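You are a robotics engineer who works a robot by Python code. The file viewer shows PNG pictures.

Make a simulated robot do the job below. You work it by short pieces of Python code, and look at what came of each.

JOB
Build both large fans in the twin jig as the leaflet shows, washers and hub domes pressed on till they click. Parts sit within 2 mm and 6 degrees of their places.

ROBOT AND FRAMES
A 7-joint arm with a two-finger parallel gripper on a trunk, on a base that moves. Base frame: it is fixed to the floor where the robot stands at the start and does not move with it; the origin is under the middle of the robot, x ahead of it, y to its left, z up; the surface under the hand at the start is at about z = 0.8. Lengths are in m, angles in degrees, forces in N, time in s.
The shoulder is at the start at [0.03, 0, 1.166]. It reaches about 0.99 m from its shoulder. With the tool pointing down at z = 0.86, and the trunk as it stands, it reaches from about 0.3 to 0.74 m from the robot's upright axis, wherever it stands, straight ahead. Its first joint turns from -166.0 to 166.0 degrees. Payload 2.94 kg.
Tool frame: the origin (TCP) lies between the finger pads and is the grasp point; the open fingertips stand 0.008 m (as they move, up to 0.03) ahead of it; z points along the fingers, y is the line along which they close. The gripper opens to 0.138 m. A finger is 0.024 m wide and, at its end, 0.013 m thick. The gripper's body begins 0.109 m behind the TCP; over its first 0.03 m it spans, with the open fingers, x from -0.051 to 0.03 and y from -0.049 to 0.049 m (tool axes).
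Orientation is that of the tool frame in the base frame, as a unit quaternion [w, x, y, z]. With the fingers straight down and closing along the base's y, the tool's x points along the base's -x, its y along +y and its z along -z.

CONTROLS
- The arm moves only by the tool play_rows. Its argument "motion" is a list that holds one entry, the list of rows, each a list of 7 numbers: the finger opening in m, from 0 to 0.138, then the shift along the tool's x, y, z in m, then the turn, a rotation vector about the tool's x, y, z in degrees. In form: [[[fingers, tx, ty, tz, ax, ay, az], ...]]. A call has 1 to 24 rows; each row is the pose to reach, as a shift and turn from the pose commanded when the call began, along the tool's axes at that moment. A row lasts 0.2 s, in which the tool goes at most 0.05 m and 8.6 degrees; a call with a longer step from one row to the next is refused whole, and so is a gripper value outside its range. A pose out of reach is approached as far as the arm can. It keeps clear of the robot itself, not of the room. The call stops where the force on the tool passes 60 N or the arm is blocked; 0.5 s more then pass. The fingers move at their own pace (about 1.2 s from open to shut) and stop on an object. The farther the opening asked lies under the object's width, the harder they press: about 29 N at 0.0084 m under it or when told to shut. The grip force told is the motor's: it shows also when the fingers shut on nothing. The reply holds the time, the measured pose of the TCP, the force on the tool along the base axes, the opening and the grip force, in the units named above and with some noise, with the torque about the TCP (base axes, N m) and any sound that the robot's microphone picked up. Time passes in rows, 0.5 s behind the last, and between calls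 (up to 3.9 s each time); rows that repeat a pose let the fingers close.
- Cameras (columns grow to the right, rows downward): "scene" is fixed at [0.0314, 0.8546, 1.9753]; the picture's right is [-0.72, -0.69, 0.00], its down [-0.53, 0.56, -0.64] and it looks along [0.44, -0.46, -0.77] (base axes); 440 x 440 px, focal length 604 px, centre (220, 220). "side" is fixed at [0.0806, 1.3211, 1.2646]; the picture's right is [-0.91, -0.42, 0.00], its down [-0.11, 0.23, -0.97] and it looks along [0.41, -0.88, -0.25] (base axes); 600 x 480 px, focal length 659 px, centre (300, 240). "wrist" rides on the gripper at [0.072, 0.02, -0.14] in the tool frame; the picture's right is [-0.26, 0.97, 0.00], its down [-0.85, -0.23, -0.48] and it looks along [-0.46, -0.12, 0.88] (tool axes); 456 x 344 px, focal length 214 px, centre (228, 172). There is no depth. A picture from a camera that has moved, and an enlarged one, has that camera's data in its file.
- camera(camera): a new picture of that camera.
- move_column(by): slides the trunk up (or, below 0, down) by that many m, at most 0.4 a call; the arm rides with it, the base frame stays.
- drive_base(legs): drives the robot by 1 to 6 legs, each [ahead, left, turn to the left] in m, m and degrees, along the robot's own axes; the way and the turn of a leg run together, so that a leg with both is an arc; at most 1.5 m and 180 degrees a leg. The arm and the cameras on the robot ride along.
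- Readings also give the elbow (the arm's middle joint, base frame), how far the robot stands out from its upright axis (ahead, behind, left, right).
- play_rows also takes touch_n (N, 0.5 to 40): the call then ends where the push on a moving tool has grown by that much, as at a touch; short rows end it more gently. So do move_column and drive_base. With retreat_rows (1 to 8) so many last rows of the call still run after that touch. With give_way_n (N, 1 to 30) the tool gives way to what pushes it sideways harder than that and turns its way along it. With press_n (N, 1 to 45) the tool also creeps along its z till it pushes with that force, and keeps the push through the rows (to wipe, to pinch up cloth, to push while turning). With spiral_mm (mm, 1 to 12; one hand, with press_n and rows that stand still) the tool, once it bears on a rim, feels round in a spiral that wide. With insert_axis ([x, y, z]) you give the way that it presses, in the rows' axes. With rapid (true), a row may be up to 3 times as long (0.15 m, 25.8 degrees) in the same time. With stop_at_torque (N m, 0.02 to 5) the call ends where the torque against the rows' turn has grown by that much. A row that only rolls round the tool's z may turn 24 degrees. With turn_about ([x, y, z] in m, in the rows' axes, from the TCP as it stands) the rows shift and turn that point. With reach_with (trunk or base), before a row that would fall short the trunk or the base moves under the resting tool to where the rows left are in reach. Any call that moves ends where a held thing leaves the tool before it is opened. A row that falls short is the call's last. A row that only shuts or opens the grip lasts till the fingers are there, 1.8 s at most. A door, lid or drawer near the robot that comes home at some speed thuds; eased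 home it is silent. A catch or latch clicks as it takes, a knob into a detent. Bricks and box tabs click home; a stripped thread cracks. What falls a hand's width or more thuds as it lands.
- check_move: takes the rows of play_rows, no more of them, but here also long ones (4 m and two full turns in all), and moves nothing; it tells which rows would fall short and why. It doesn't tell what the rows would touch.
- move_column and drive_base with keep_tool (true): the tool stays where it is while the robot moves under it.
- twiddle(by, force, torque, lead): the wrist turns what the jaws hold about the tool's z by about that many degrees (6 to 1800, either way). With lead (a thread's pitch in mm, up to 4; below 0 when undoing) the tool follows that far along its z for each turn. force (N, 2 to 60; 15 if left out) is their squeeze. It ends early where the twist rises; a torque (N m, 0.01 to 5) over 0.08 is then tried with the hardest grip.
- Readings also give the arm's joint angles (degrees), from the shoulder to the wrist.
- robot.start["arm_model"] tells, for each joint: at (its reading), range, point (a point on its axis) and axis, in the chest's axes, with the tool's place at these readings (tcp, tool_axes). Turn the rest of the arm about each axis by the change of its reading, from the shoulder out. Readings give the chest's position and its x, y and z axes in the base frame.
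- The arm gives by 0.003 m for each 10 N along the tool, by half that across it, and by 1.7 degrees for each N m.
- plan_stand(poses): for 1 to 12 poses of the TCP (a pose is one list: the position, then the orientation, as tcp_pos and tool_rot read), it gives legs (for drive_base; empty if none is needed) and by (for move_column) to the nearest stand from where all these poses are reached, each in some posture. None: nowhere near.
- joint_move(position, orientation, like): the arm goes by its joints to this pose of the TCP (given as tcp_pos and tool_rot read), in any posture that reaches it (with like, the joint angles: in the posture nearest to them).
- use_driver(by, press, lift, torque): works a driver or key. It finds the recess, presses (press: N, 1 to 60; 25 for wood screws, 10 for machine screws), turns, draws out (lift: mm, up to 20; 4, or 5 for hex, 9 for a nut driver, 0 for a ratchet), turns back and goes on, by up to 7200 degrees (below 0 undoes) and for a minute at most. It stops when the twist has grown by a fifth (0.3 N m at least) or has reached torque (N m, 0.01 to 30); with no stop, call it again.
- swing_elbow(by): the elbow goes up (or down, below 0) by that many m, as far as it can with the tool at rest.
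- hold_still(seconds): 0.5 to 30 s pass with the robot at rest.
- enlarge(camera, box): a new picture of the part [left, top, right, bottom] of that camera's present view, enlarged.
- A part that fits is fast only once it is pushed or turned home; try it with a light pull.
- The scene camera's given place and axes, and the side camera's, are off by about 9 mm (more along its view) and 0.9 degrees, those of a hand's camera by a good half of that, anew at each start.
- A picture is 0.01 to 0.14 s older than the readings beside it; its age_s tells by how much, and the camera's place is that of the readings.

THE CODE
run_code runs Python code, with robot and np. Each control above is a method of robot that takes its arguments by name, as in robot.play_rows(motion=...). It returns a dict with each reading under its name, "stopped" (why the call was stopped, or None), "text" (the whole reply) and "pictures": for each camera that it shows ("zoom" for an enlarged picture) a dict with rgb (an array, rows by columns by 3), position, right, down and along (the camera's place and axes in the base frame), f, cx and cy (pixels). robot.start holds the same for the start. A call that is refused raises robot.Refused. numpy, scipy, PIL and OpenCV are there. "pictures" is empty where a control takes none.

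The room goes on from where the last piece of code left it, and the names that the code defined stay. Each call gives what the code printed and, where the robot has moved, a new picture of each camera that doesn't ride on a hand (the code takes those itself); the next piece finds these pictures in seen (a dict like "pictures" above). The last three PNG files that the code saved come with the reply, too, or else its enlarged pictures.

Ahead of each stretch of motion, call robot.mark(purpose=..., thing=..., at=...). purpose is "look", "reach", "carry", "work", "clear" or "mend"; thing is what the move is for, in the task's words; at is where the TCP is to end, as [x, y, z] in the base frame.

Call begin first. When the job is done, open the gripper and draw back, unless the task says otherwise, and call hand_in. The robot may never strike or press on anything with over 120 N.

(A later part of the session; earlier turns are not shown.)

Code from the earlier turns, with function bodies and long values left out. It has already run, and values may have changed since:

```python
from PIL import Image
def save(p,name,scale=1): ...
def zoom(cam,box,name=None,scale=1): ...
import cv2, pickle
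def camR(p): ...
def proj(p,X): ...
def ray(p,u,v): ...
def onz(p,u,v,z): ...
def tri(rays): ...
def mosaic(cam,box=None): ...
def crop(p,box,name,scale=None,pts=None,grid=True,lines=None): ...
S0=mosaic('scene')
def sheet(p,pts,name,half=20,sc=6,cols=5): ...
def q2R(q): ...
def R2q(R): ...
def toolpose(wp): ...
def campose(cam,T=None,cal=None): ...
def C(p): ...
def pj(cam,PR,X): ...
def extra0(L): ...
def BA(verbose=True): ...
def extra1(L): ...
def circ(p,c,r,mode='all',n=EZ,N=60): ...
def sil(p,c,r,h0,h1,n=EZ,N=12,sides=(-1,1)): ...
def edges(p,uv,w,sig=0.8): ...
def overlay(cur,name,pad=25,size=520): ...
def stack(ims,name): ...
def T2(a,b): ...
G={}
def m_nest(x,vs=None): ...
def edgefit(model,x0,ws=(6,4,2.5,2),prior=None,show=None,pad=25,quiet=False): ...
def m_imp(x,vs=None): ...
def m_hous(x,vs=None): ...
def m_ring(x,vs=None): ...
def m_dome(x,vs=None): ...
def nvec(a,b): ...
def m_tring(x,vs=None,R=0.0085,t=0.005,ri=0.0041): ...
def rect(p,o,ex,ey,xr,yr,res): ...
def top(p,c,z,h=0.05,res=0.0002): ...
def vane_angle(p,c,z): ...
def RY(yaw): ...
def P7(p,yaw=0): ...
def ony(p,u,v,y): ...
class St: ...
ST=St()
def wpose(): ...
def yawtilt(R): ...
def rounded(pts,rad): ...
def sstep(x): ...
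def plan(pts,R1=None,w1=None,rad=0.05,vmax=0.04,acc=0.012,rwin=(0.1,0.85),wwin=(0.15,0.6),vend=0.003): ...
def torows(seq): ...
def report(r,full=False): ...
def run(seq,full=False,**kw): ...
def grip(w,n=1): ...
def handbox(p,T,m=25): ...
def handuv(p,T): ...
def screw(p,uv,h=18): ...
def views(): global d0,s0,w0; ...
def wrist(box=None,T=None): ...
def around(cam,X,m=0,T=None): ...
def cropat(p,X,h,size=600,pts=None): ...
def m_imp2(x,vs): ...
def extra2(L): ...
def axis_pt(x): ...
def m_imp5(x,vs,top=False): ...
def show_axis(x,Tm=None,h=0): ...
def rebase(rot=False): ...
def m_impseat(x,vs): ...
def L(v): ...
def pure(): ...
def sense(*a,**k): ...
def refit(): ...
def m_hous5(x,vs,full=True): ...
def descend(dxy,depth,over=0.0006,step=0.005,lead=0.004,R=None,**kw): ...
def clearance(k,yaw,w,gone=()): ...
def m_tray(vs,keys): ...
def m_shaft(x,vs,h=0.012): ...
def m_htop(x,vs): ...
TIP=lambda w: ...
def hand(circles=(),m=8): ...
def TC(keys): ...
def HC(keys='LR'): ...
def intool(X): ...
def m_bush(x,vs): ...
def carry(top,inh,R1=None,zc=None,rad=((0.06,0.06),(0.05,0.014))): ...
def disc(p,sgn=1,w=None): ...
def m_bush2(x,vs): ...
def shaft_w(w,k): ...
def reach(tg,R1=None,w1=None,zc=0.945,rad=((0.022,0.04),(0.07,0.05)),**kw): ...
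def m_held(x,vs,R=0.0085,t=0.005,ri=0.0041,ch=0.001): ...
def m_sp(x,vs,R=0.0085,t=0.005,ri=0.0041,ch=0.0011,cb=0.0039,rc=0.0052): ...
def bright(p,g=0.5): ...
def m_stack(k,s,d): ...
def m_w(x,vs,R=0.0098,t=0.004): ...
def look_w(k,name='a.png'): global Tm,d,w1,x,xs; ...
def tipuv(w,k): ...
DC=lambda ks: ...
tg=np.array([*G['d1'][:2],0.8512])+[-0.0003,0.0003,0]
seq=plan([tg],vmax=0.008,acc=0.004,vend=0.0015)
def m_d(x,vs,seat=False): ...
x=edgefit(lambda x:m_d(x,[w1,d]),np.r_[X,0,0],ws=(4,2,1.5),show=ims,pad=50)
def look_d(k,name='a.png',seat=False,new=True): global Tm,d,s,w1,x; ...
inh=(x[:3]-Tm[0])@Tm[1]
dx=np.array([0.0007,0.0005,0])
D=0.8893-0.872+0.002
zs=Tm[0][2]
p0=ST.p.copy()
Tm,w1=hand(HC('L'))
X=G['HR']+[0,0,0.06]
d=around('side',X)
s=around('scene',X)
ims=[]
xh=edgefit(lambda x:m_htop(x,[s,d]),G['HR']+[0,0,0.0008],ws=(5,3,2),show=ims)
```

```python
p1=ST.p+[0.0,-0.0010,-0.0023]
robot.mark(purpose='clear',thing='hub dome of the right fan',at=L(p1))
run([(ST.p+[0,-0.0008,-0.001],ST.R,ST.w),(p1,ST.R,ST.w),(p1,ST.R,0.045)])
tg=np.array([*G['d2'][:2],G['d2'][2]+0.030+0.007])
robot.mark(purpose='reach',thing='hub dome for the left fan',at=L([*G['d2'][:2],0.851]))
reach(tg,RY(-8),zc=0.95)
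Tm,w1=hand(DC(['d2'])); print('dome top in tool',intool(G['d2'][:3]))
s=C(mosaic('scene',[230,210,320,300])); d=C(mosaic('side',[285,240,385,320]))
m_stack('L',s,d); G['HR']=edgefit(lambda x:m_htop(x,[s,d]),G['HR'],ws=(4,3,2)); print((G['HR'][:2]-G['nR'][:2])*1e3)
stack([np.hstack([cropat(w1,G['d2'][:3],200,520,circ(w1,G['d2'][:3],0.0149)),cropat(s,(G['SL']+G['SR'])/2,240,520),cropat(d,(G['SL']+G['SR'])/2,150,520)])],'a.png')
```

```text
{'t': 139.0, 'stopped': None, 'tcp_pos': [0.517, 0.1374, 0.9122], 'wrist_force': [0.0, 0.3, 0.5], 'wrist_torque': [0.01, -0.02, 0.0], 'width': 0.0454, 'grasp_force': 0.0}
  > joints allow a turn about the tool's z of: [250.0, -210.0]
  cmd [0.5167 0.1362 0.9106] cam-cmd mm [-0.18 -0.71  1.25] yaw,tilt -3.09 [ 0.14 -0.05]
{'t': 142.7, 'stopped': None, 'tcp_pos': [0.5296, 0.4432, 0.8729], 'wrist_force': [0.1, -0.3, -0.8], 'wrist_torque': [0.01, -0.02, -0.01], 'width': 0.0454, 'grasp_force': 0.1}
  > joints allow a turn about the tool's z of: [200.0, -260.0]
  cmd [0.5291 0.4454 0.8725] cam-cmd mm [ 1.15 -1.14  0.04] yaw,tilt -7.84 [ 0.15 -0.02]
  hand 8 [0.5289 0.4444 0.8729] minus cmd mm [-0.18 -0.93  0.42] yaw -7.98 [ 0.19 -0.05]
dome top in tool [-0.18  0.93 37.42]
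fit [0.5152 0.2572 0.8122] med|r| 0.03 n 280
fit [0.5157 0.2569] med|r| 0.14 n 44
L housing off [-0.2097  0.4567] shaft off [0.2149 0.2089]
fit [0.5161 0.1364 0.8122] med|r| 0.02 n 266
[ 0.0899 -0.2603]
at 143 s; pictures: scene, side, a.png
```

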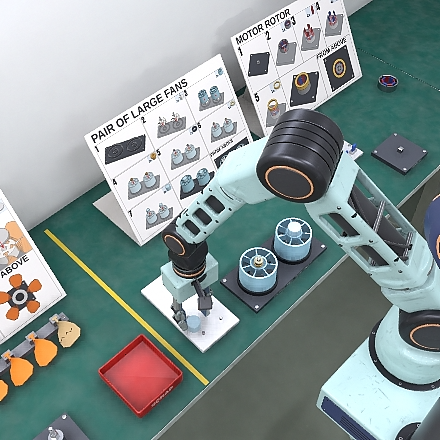

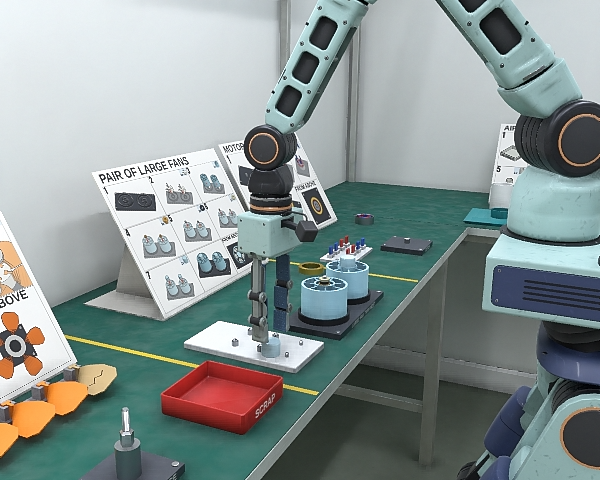

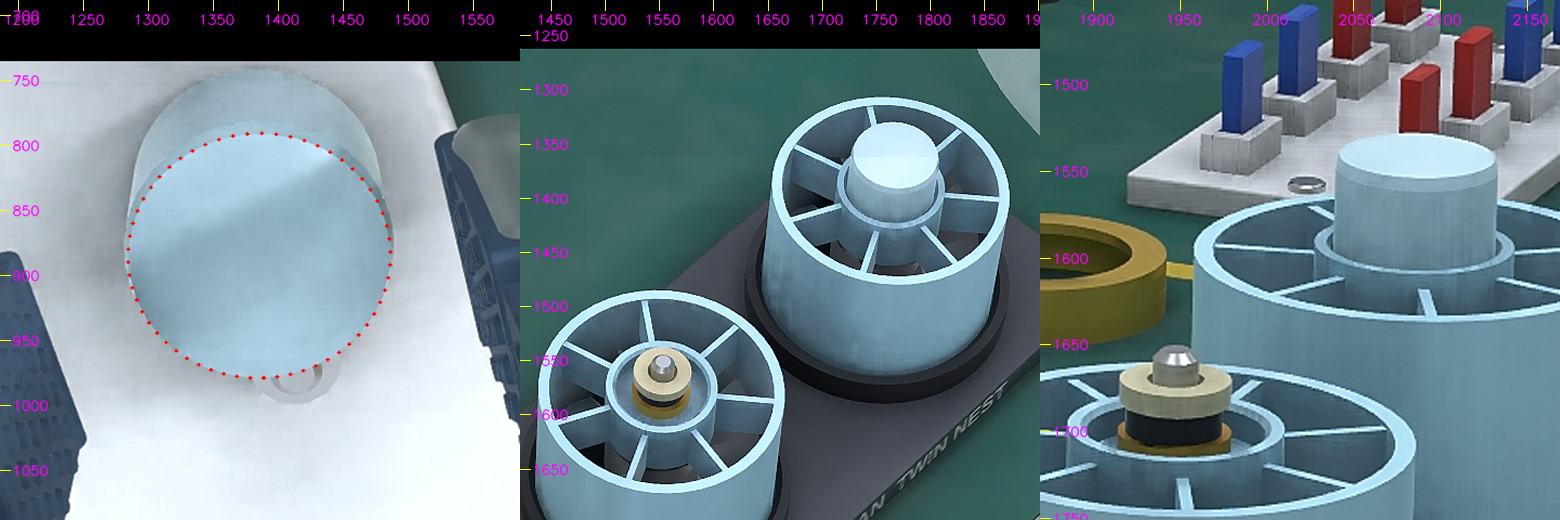

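```python
ST.p[1]-=0.0004
tg=np.array([*G['d2'][:2],0.8512])+[0,0.0001,0]
seq=plan([tg],vmax=0.008,acc=0.004,vend=0.0015); seq.append((tg,ST.R,0.018))
run(seq)
Tm,w1=hand(); ims=[]
X=G['d2'][:3]; d=around('side',X)
x=edgefit(lambda x:m_d(x,[w1,d]),np.r_[X,0,0],ws=(4,2,1.5),show=ims,pad=50); show_axis(x,Tm)
inh=(x[:3]-Tm[0])@Tm[1]
assert 0.028<ST.r['width']<0.032 and np.abs(x[3:]).max()<6e-4
robot.mark(purpose='carry',thing='hub dome for the left fan',at=L([*G['HL'][:2],0.911]))
carry(np.r_[G['HL'][:2],0.8895+0.0234],inh,zc=0.953)
look_d('L','c.png')
```

```text
{'t': 144.6, 'stopped': None, 'tcp_pos': [0.5304, 0.4457, 0.8508], 'wrist_force': [-0.6, -0.5, 0.9], 'wrist_torque': [-0.02, 0.01, -0.02], 'width': 0.0303, 'grasp_force': 28.9}
  > joints allow a turn about the tool's z of: [200.0, -260.0]
  cmd [0.5291 0.4455 0.8512] cam-cmd mm [ 0.91  1.55 -0.95] yaw,tilt -8.37 [ 0.14 -0.16]
  hand 4 [0.5299 0.446  0.8506] minus cmd mm [ 0.77  0.51 -0.56] yaw -8.32 [ 0.1  -0.12]
fit [ 0.5294  0.4459  0.8357  0.     -0.0001] med|r| 0.47 n 98
  centre [0.5294 0.4459 0.8357] tilt deg [ 0.03 -0.63] ('in tool', array([ 0.43, -0.19, 14.98]))
{'t': 147.7, 'stopped': None, 'tcp_pos': [0.5174, 0.2586, 0.9298], 'wrist_force': [-0.5, 0.4, -0.1], 'wrist_torque': [0.02, -0.01, -0.05], 'width': 0.0303, 'grasp_force': 29.1}
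  > joints allow a turn about the tool's z of: [220.0, -230.0]
  cmd [0.5157 0.2573 0.9279] cam-cmd mm [1.51 1.43 0.44] yaw,tilt -8.43 [ 0.18 -0.12]
  hand 8 [0.5167 0.2586 0.9291] minus cmd mm [1.01 1.23 1.21] yaw -8.42 [ 0.15 -0.14]
fit [ 0.5163  0.2585  0.9141  0.     -0.0001] med|r| 0.24 n 102
  centre [0.5163 0.2585 0.9141] tilt deg [ 0.09 -0.57] ('in tool', array([ 0.39, -0.14, 14.99]))
bottom off cup [0.9781 1.5556] top off [1.0133 1.3218] bottom z 0.8907089179563535
at 148 s; pictures: scene, side, c.png
```

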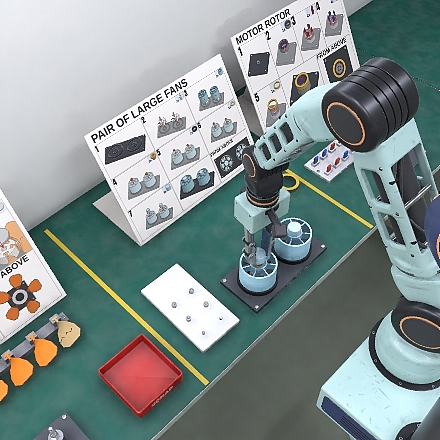

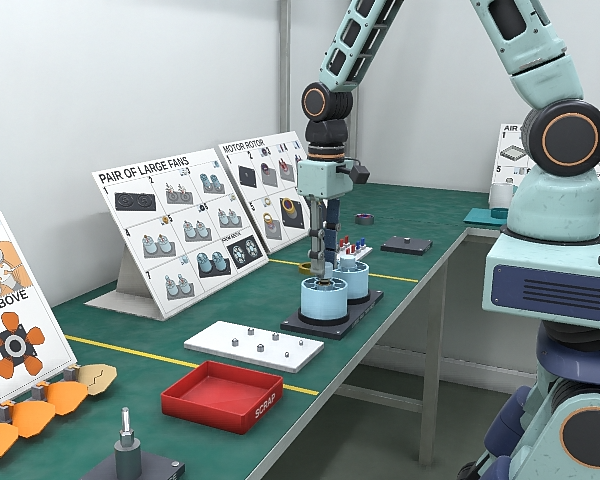

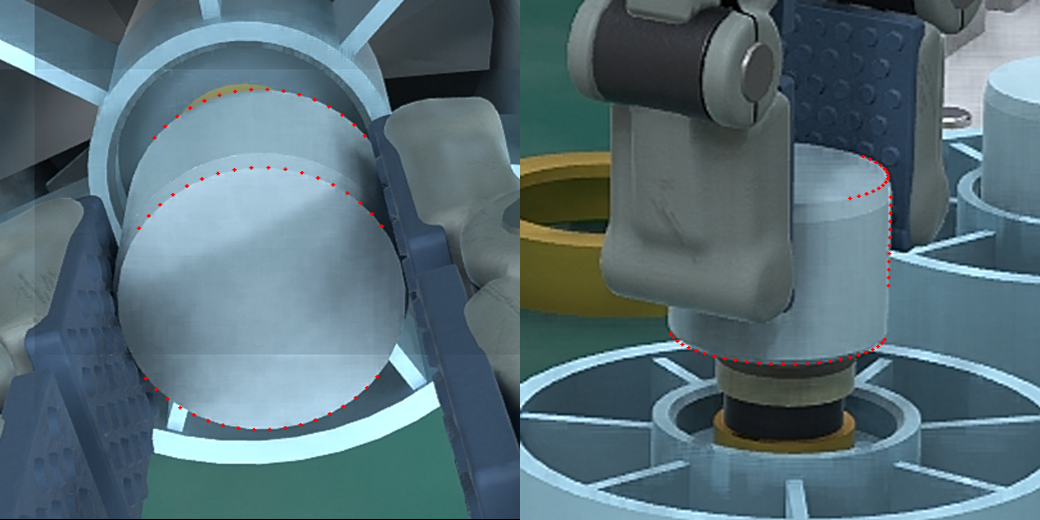

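```python
inh=(x[:3]-Tm[0])@Tm[1]
robot.mark(purpose='work',thing='hub dome of the left fan',at=L([*G['HL'][:2],0.9105]))
p0=ST.p.copy(); dx=np.array([-0.0006,-0.0009,0]); D=p0[2]-0.9085
run([(p0+dx*f-[0,0,z],ST.R,ST.w) for f,z in [(0.6,0.0012),(1,0.004),(1,0.0075),(1,0.0105),(1,0.013),(1,0.0155),(1,D-0.0016),(1,D)]],touch_n=9)
look_d('L','a.png',seat=True)
```

```text
{'t': 149.7, 'stopped': None, 'tcp_pos': [0.5154, 0.2568, 0.911], 'wrist_force': [-1.1, 0.6, 6.3], 'wrist_torque': [-0.14, 0.08, 0.01], 'width': 0.0303, 'grasp_force': 28.5}
  > joints allow a turn about the tool's z of: [230.0, -230.0]
  > heard: snap
  cmd [0.5151 0.2564 0.9085] cam-cmd mm [ 0.35 -0.16  2.68] yaw,tilt -8.32 [0.06 0.09]
  hand 8 [0.5156 0.2571 0.9106] minus cmd mm [0.54 0.72 2.1 ] yaw -8.45 [0.09 0.16]
fit [ 0.5152  0.257   0.8955  0.0001 -0.    ] med|r| 0.25 n 63
  centre [0.5152 0.257  0.8955] tilt deg [ 0.38 -0.02] ('in tool', array([ 0.37, -0.13, 15.07]))
bottom off cup [-0.1692 -0.1596] top off [-0.0126 -0.1695] bottom z 0.8721313587283412
at 150 s; pictures: scene, side, a.png
```

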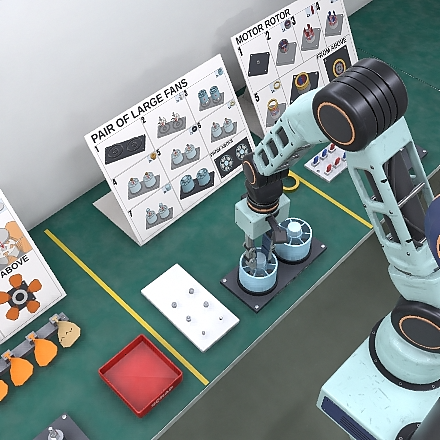

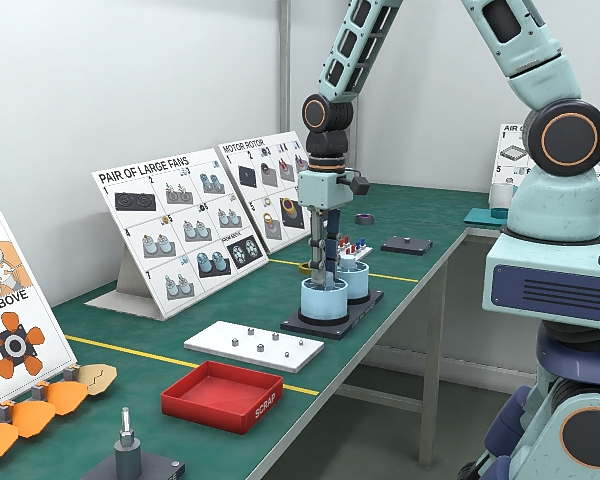

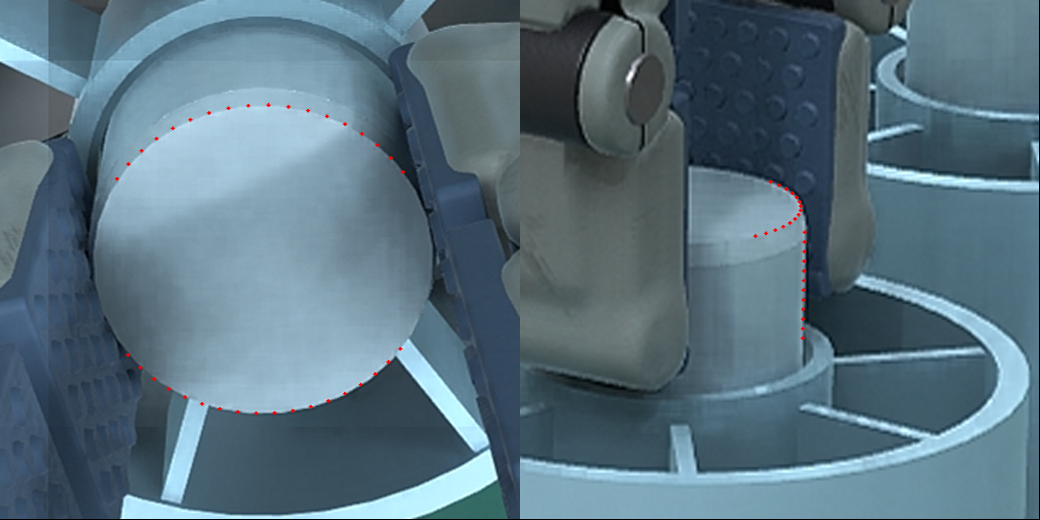

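```python
zs=Tm[0][2]; p0=ST.p.copy()
run([(p0+[0,0,z],ST.R,ST.w) for z in (-0.0009,-0.0015,0.0003,0.002,0.0035)])
Tm,w1=hand(HC('R')); print('lift',Tm[0][2]-zs)
X=G['HL']+[0,0,0.06]; d=around('side',X); s=around('scene',X); ims=[]
xh=edgefit(lambda x:m_htop(x,[s,d]),G['HL']+[0,0,0.0008],ws=(5,3,2),show=ims); print('housing rose',(xh-G['HL'])*1e3,'off nest',(xh[:2]-G['nL'][:2])*1e3); stack(ims,'b.png')
```

```text
{'t': 151.0, 'stopped': None, 'tcp_pos': [0.5144, 0.2556, 0.9123], 'wrist_force': [1.0, -1.9, -1.9], 'wrist_torque': [-0.12, -0.12, 0.0], 'width': 0.0303, 'grasp_force': 28.4}
  > joints allow a turn about the tool's z of: [230.0, -230.0]
  cmd [0.5151 0.2564 0.912 ] cam-cmd mm [-0.92  1.7   0.53] yaw,tilt -8.28 [-0.03  0.  ]
  hand 8 [0.5144 0.2572 0.9123] minus cmd mm [-0.68  0.8   0.31] yaw -8.44 [-0.11  0.06]
lift 0.001703488830448241
fit [0.5142 0.2573 0.8137] med|r| 0.47 n 241
housing rose [-1.0484  0.1312  1.4965] off nest [-1.2581  0.5879]
at 151 s; pictures: scene, side, b.png
```

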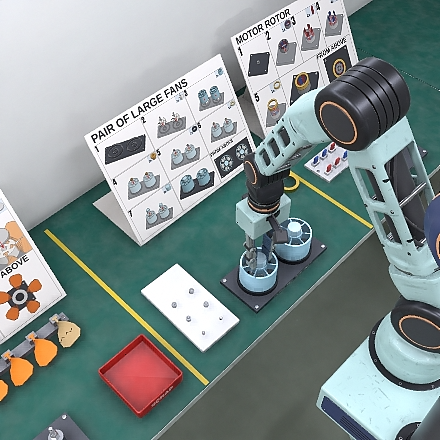

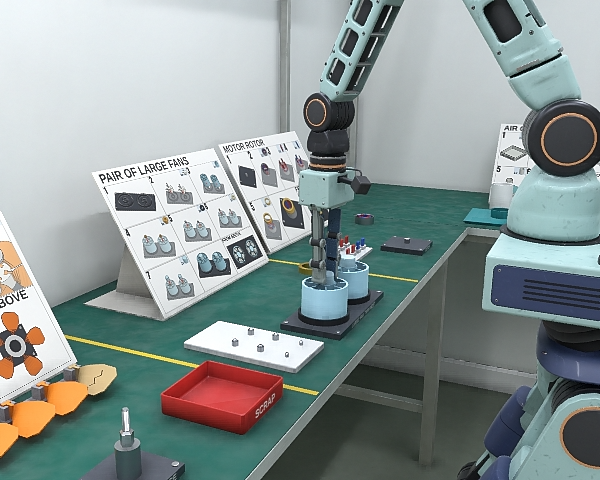

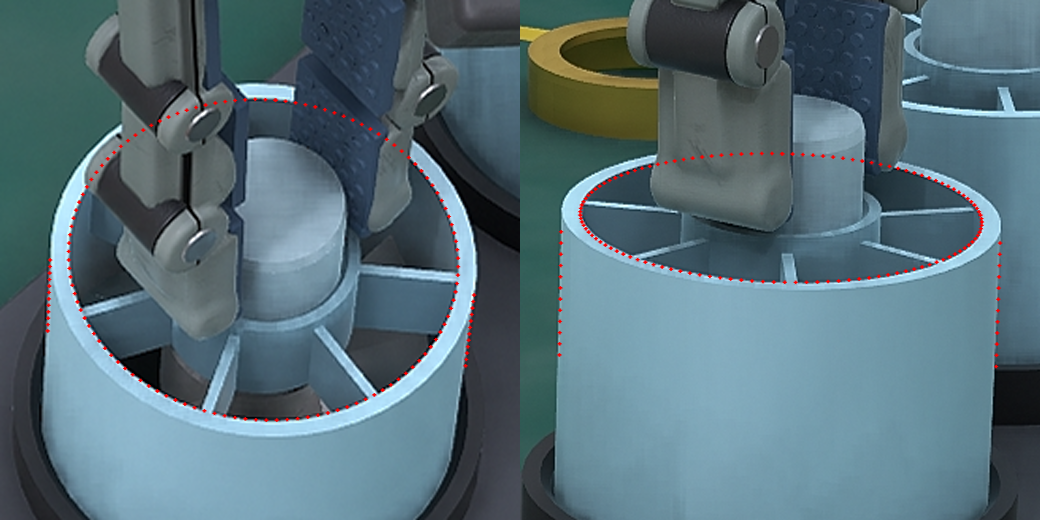

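```python
p1=ST.p+[0.0007,-0.0005,-0.0022]
end=np.array([0.50,0.257,1.06])
robot.mark(purpose='clear',thing='finished fans',at=L(end))
run([(ST.p+[0.0005,-0.0004,-0.001],ST.R,ST.w),(p1,ST.R,ST.w),(p1,ST.R,0.05)])
run(plan([ST.p+[0,0,0.07],end],w1=0.1,rad=0.03,wwin=(0.1,0.9)))
Tm,w1=hand(HC('RL'))
SF=mosaic('scene'); s=C(SF); d=C(mosaic('side',[270,240,395,345]))
ims=[]
for k in 'LR':
    def mh(x):
        c,n=axis_pt(x); return [(p,circ(p,c+n*0.0638,0.0384,'all',n,N=120)) for p in (s,d)]+[(p,X) for p in (s,d) for X in sil(p,c,0.042,0.03,0.06,n)]
    h=edgefit(mh,np.r_[G['H'+k],0,0],ws=(4,3,2),quiet=True)
    def md(x):
        c,n=axis_pt(x); return [(p,circ(p,c,0.0149,'all',n)) for p in (s,d)]+[(p,X) for p in (s,d) for X in sil(p,c,0.0154,-0.015,-0.003,n)]
    o=edgefit(md,np.r_[h[:2],0.8955,0,0],ws=(4,3,2),quiet=True)
    print(k,'housing off mm',((h[:2]-G['n'+k][:2])*1e3).round(2),'foot z',h[2].round(4),'tilt',np.degrees(h[3:]*100).round(2),'vane',round((vane_angle(s,h,0.8757)+89.8+180/7)%(360/7)-180/7,1))
    print(k,'dome off mm',((o[:2]-G['n'+k][:2])*1e3).round(2),'top z',o[2].round(4),'tilt',np.degrees(o[3:]*100).round(2))
mid=(G['HL']+G['HR'])/2+[0,0,0.05]
stack([np.hstack([cropat(s,mid,300,600),cropat(d,mid,260,600)]),np.hstack([top(bright(w1,0.7),G['HL'],0.85,res=0.1/600)[:600,:600],top(bright(w1,0.7),G['HR'],0.85,res=0.1/600)[:600,:600]])],'a.png')
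A=cv2.resize(S0['rgb'],None,fx=1/3,fy=1/3,interpolation=cv2.INTER_AREA).astype(int);B=cv2.resize(SF['rgb'],None,fx=1/3,fy=1/3,interpolation=cv2.INTER_AREA).astype(int)
Image.fromarray(np.hstack([B,np.clip(np.abs(A-B)*2,0,255)]).astype('uint8')).save('c.png')
```

```text
{'t': 151.9, 'stopped': None, 'tcp_pos': [0.5146, 0.2569, 0.9109], 'wrist_force': [-0.2, 0.1, -0.7], 'wrist_torque': [-0.02, 0.01, 0.0], 'width': 0.0501, 'grasp_force': 0.0}
  > joints allow a turn about the tool's z of: [230.0, -230.0]
  cmd [0.5158 0.2559 0.9098] cam-cmd mm [-1.11  0.38  0.57] yaw,tilt -8.37 [ 0.28 -0.19]
{'t': 154.0, 'stopped': None, 'tcp_pos': [0.5011, 0.2569, 1.0608], 'wrist_force': [0.3, -0.3, -0.5], 'wrist_torque': [0.01, -0.01, -0.03], 'width': 0.1002, 'grasp_force': 0.1}
  > joints allow a turn about the tool's z of: [170.0, -170.0]
  cmd [0.5   0.257 1.06 ] cam-cmd mm [ 0.32  0.73 -0.66] yaw,tilt -8.37 [-0.19  0.04]
  hand 8 [0.5004 0.2586 1.0603] minus cmd mm [0.42 1.58 0.29] yaw -8.68 [-0.35  0.15]
L housing off mm [-0.71 -0.01] foot z 0.8122 tilt [ 0.01 -0.06] vane -0.2
L dome off mm [-0.7  -0.05] top z 0.8956 tilt [ 0.04 -0.09]
R housing off mm [ 0.09 -0.23] foot z 0.8122 tilt [ 0.   -0.03] vane 0.0
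R dome off mm [ 0.07 -0.22] top z 0.8957 tilt [ 0.06 -0.02]
at 154 s; pictures: scene, side, a.png, c.png
```

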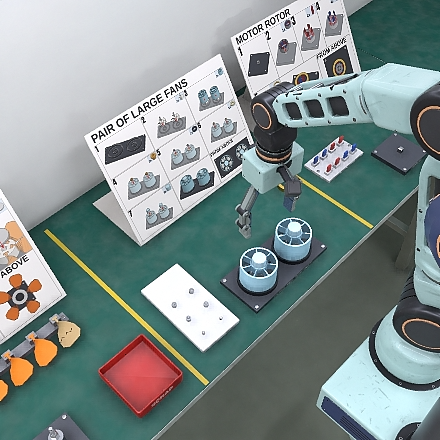

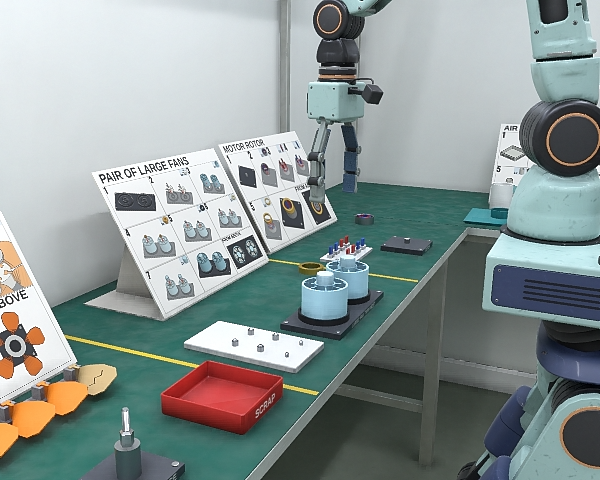

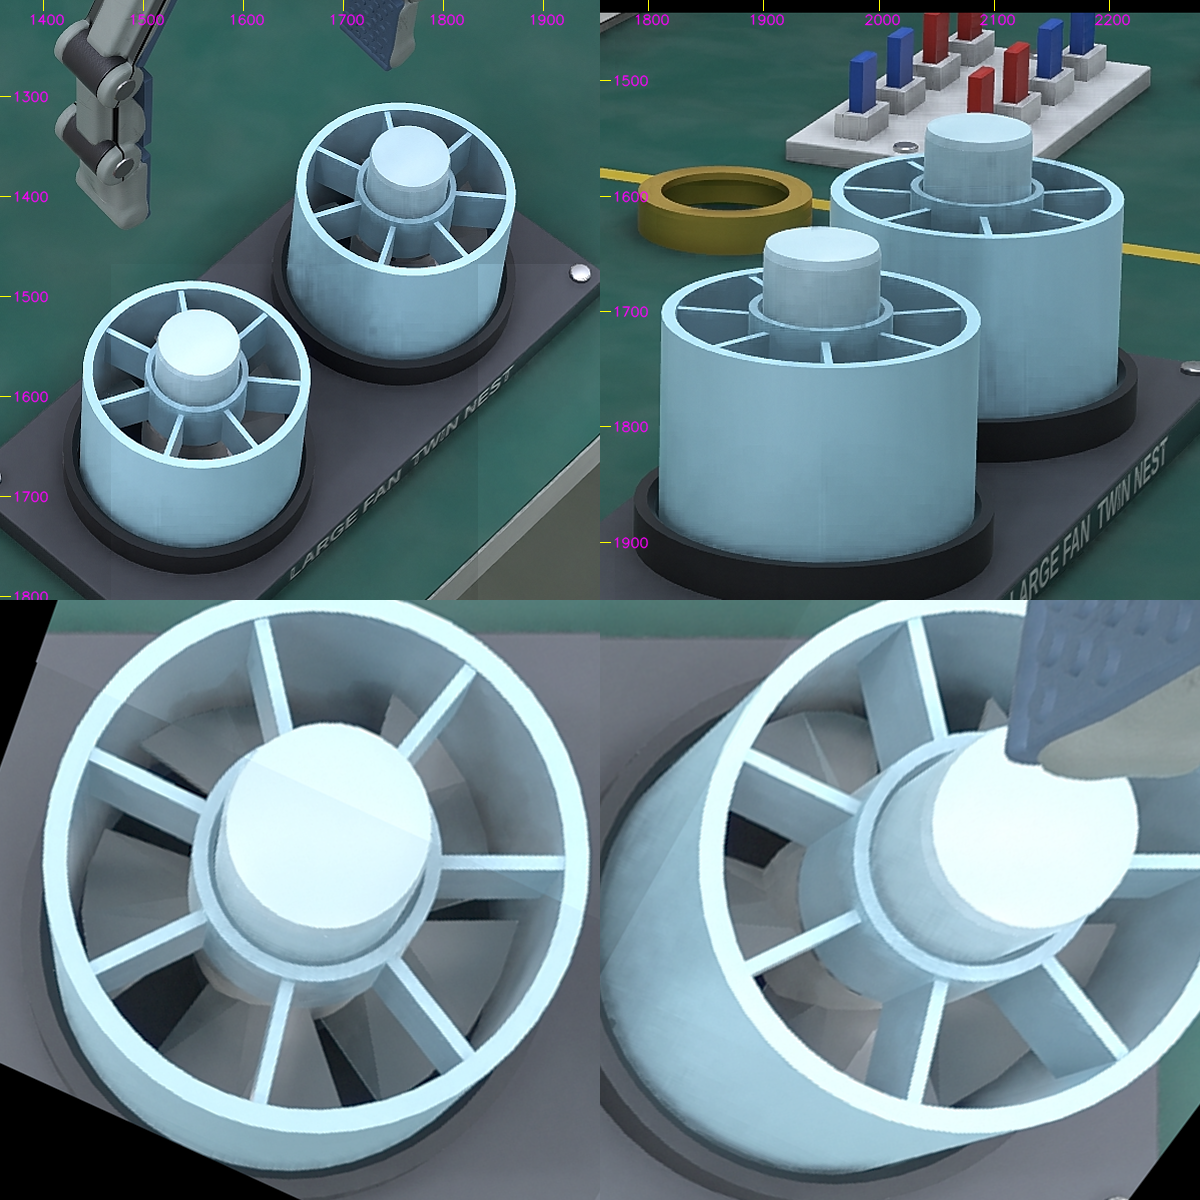

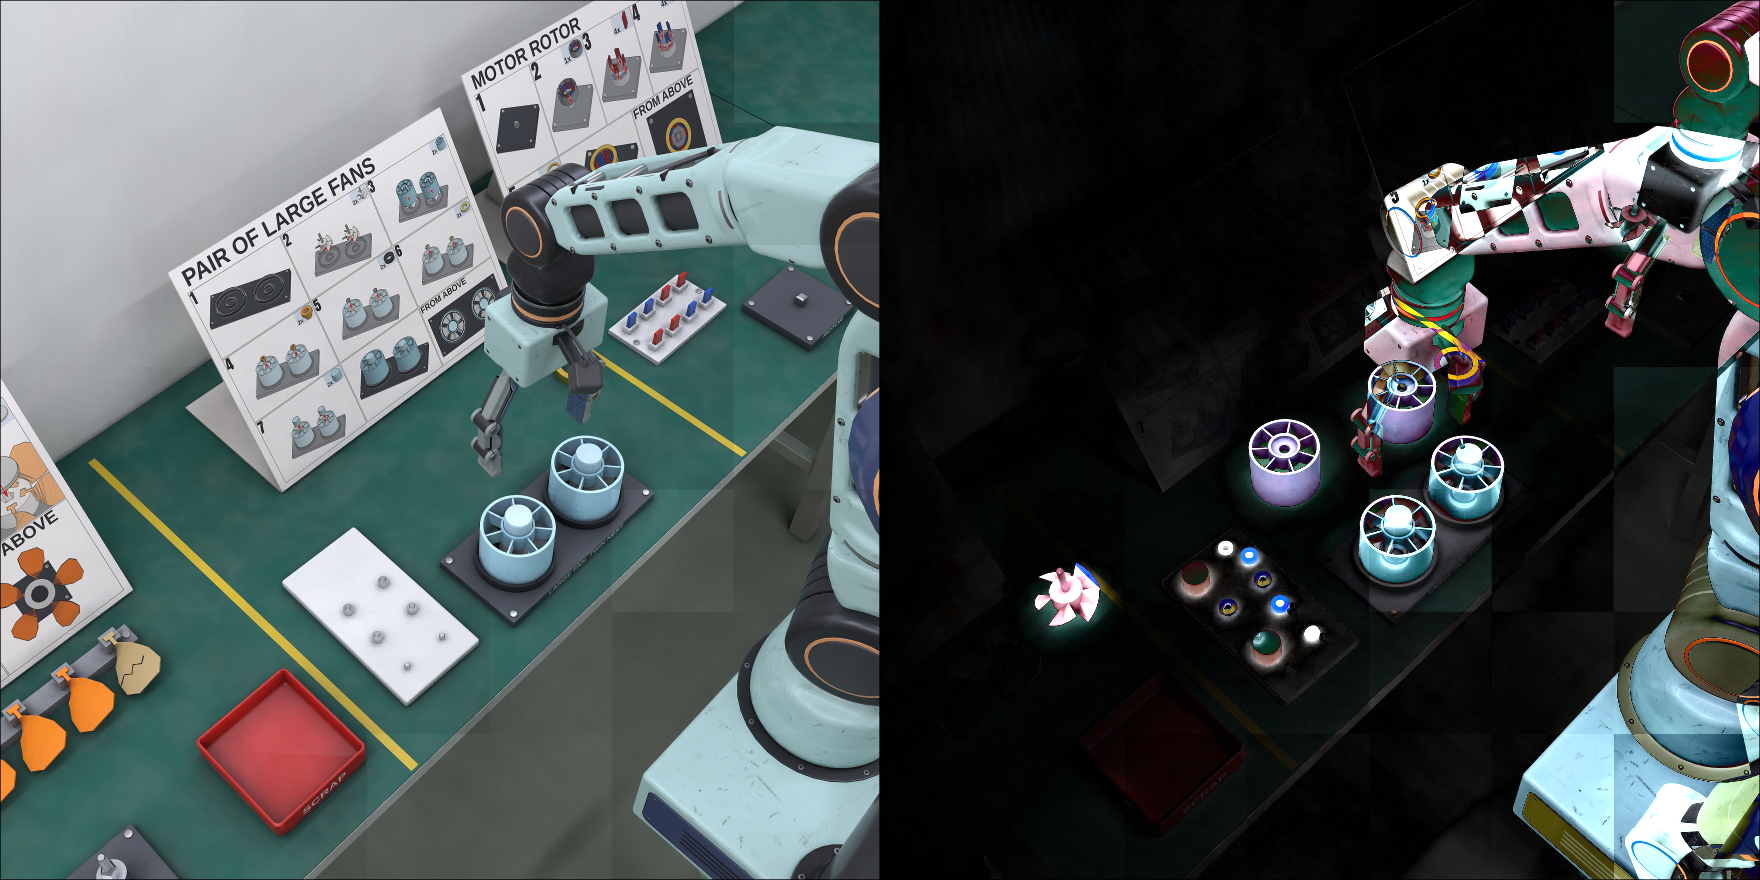

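Request:
hand_in()

```text
Handed in.
```

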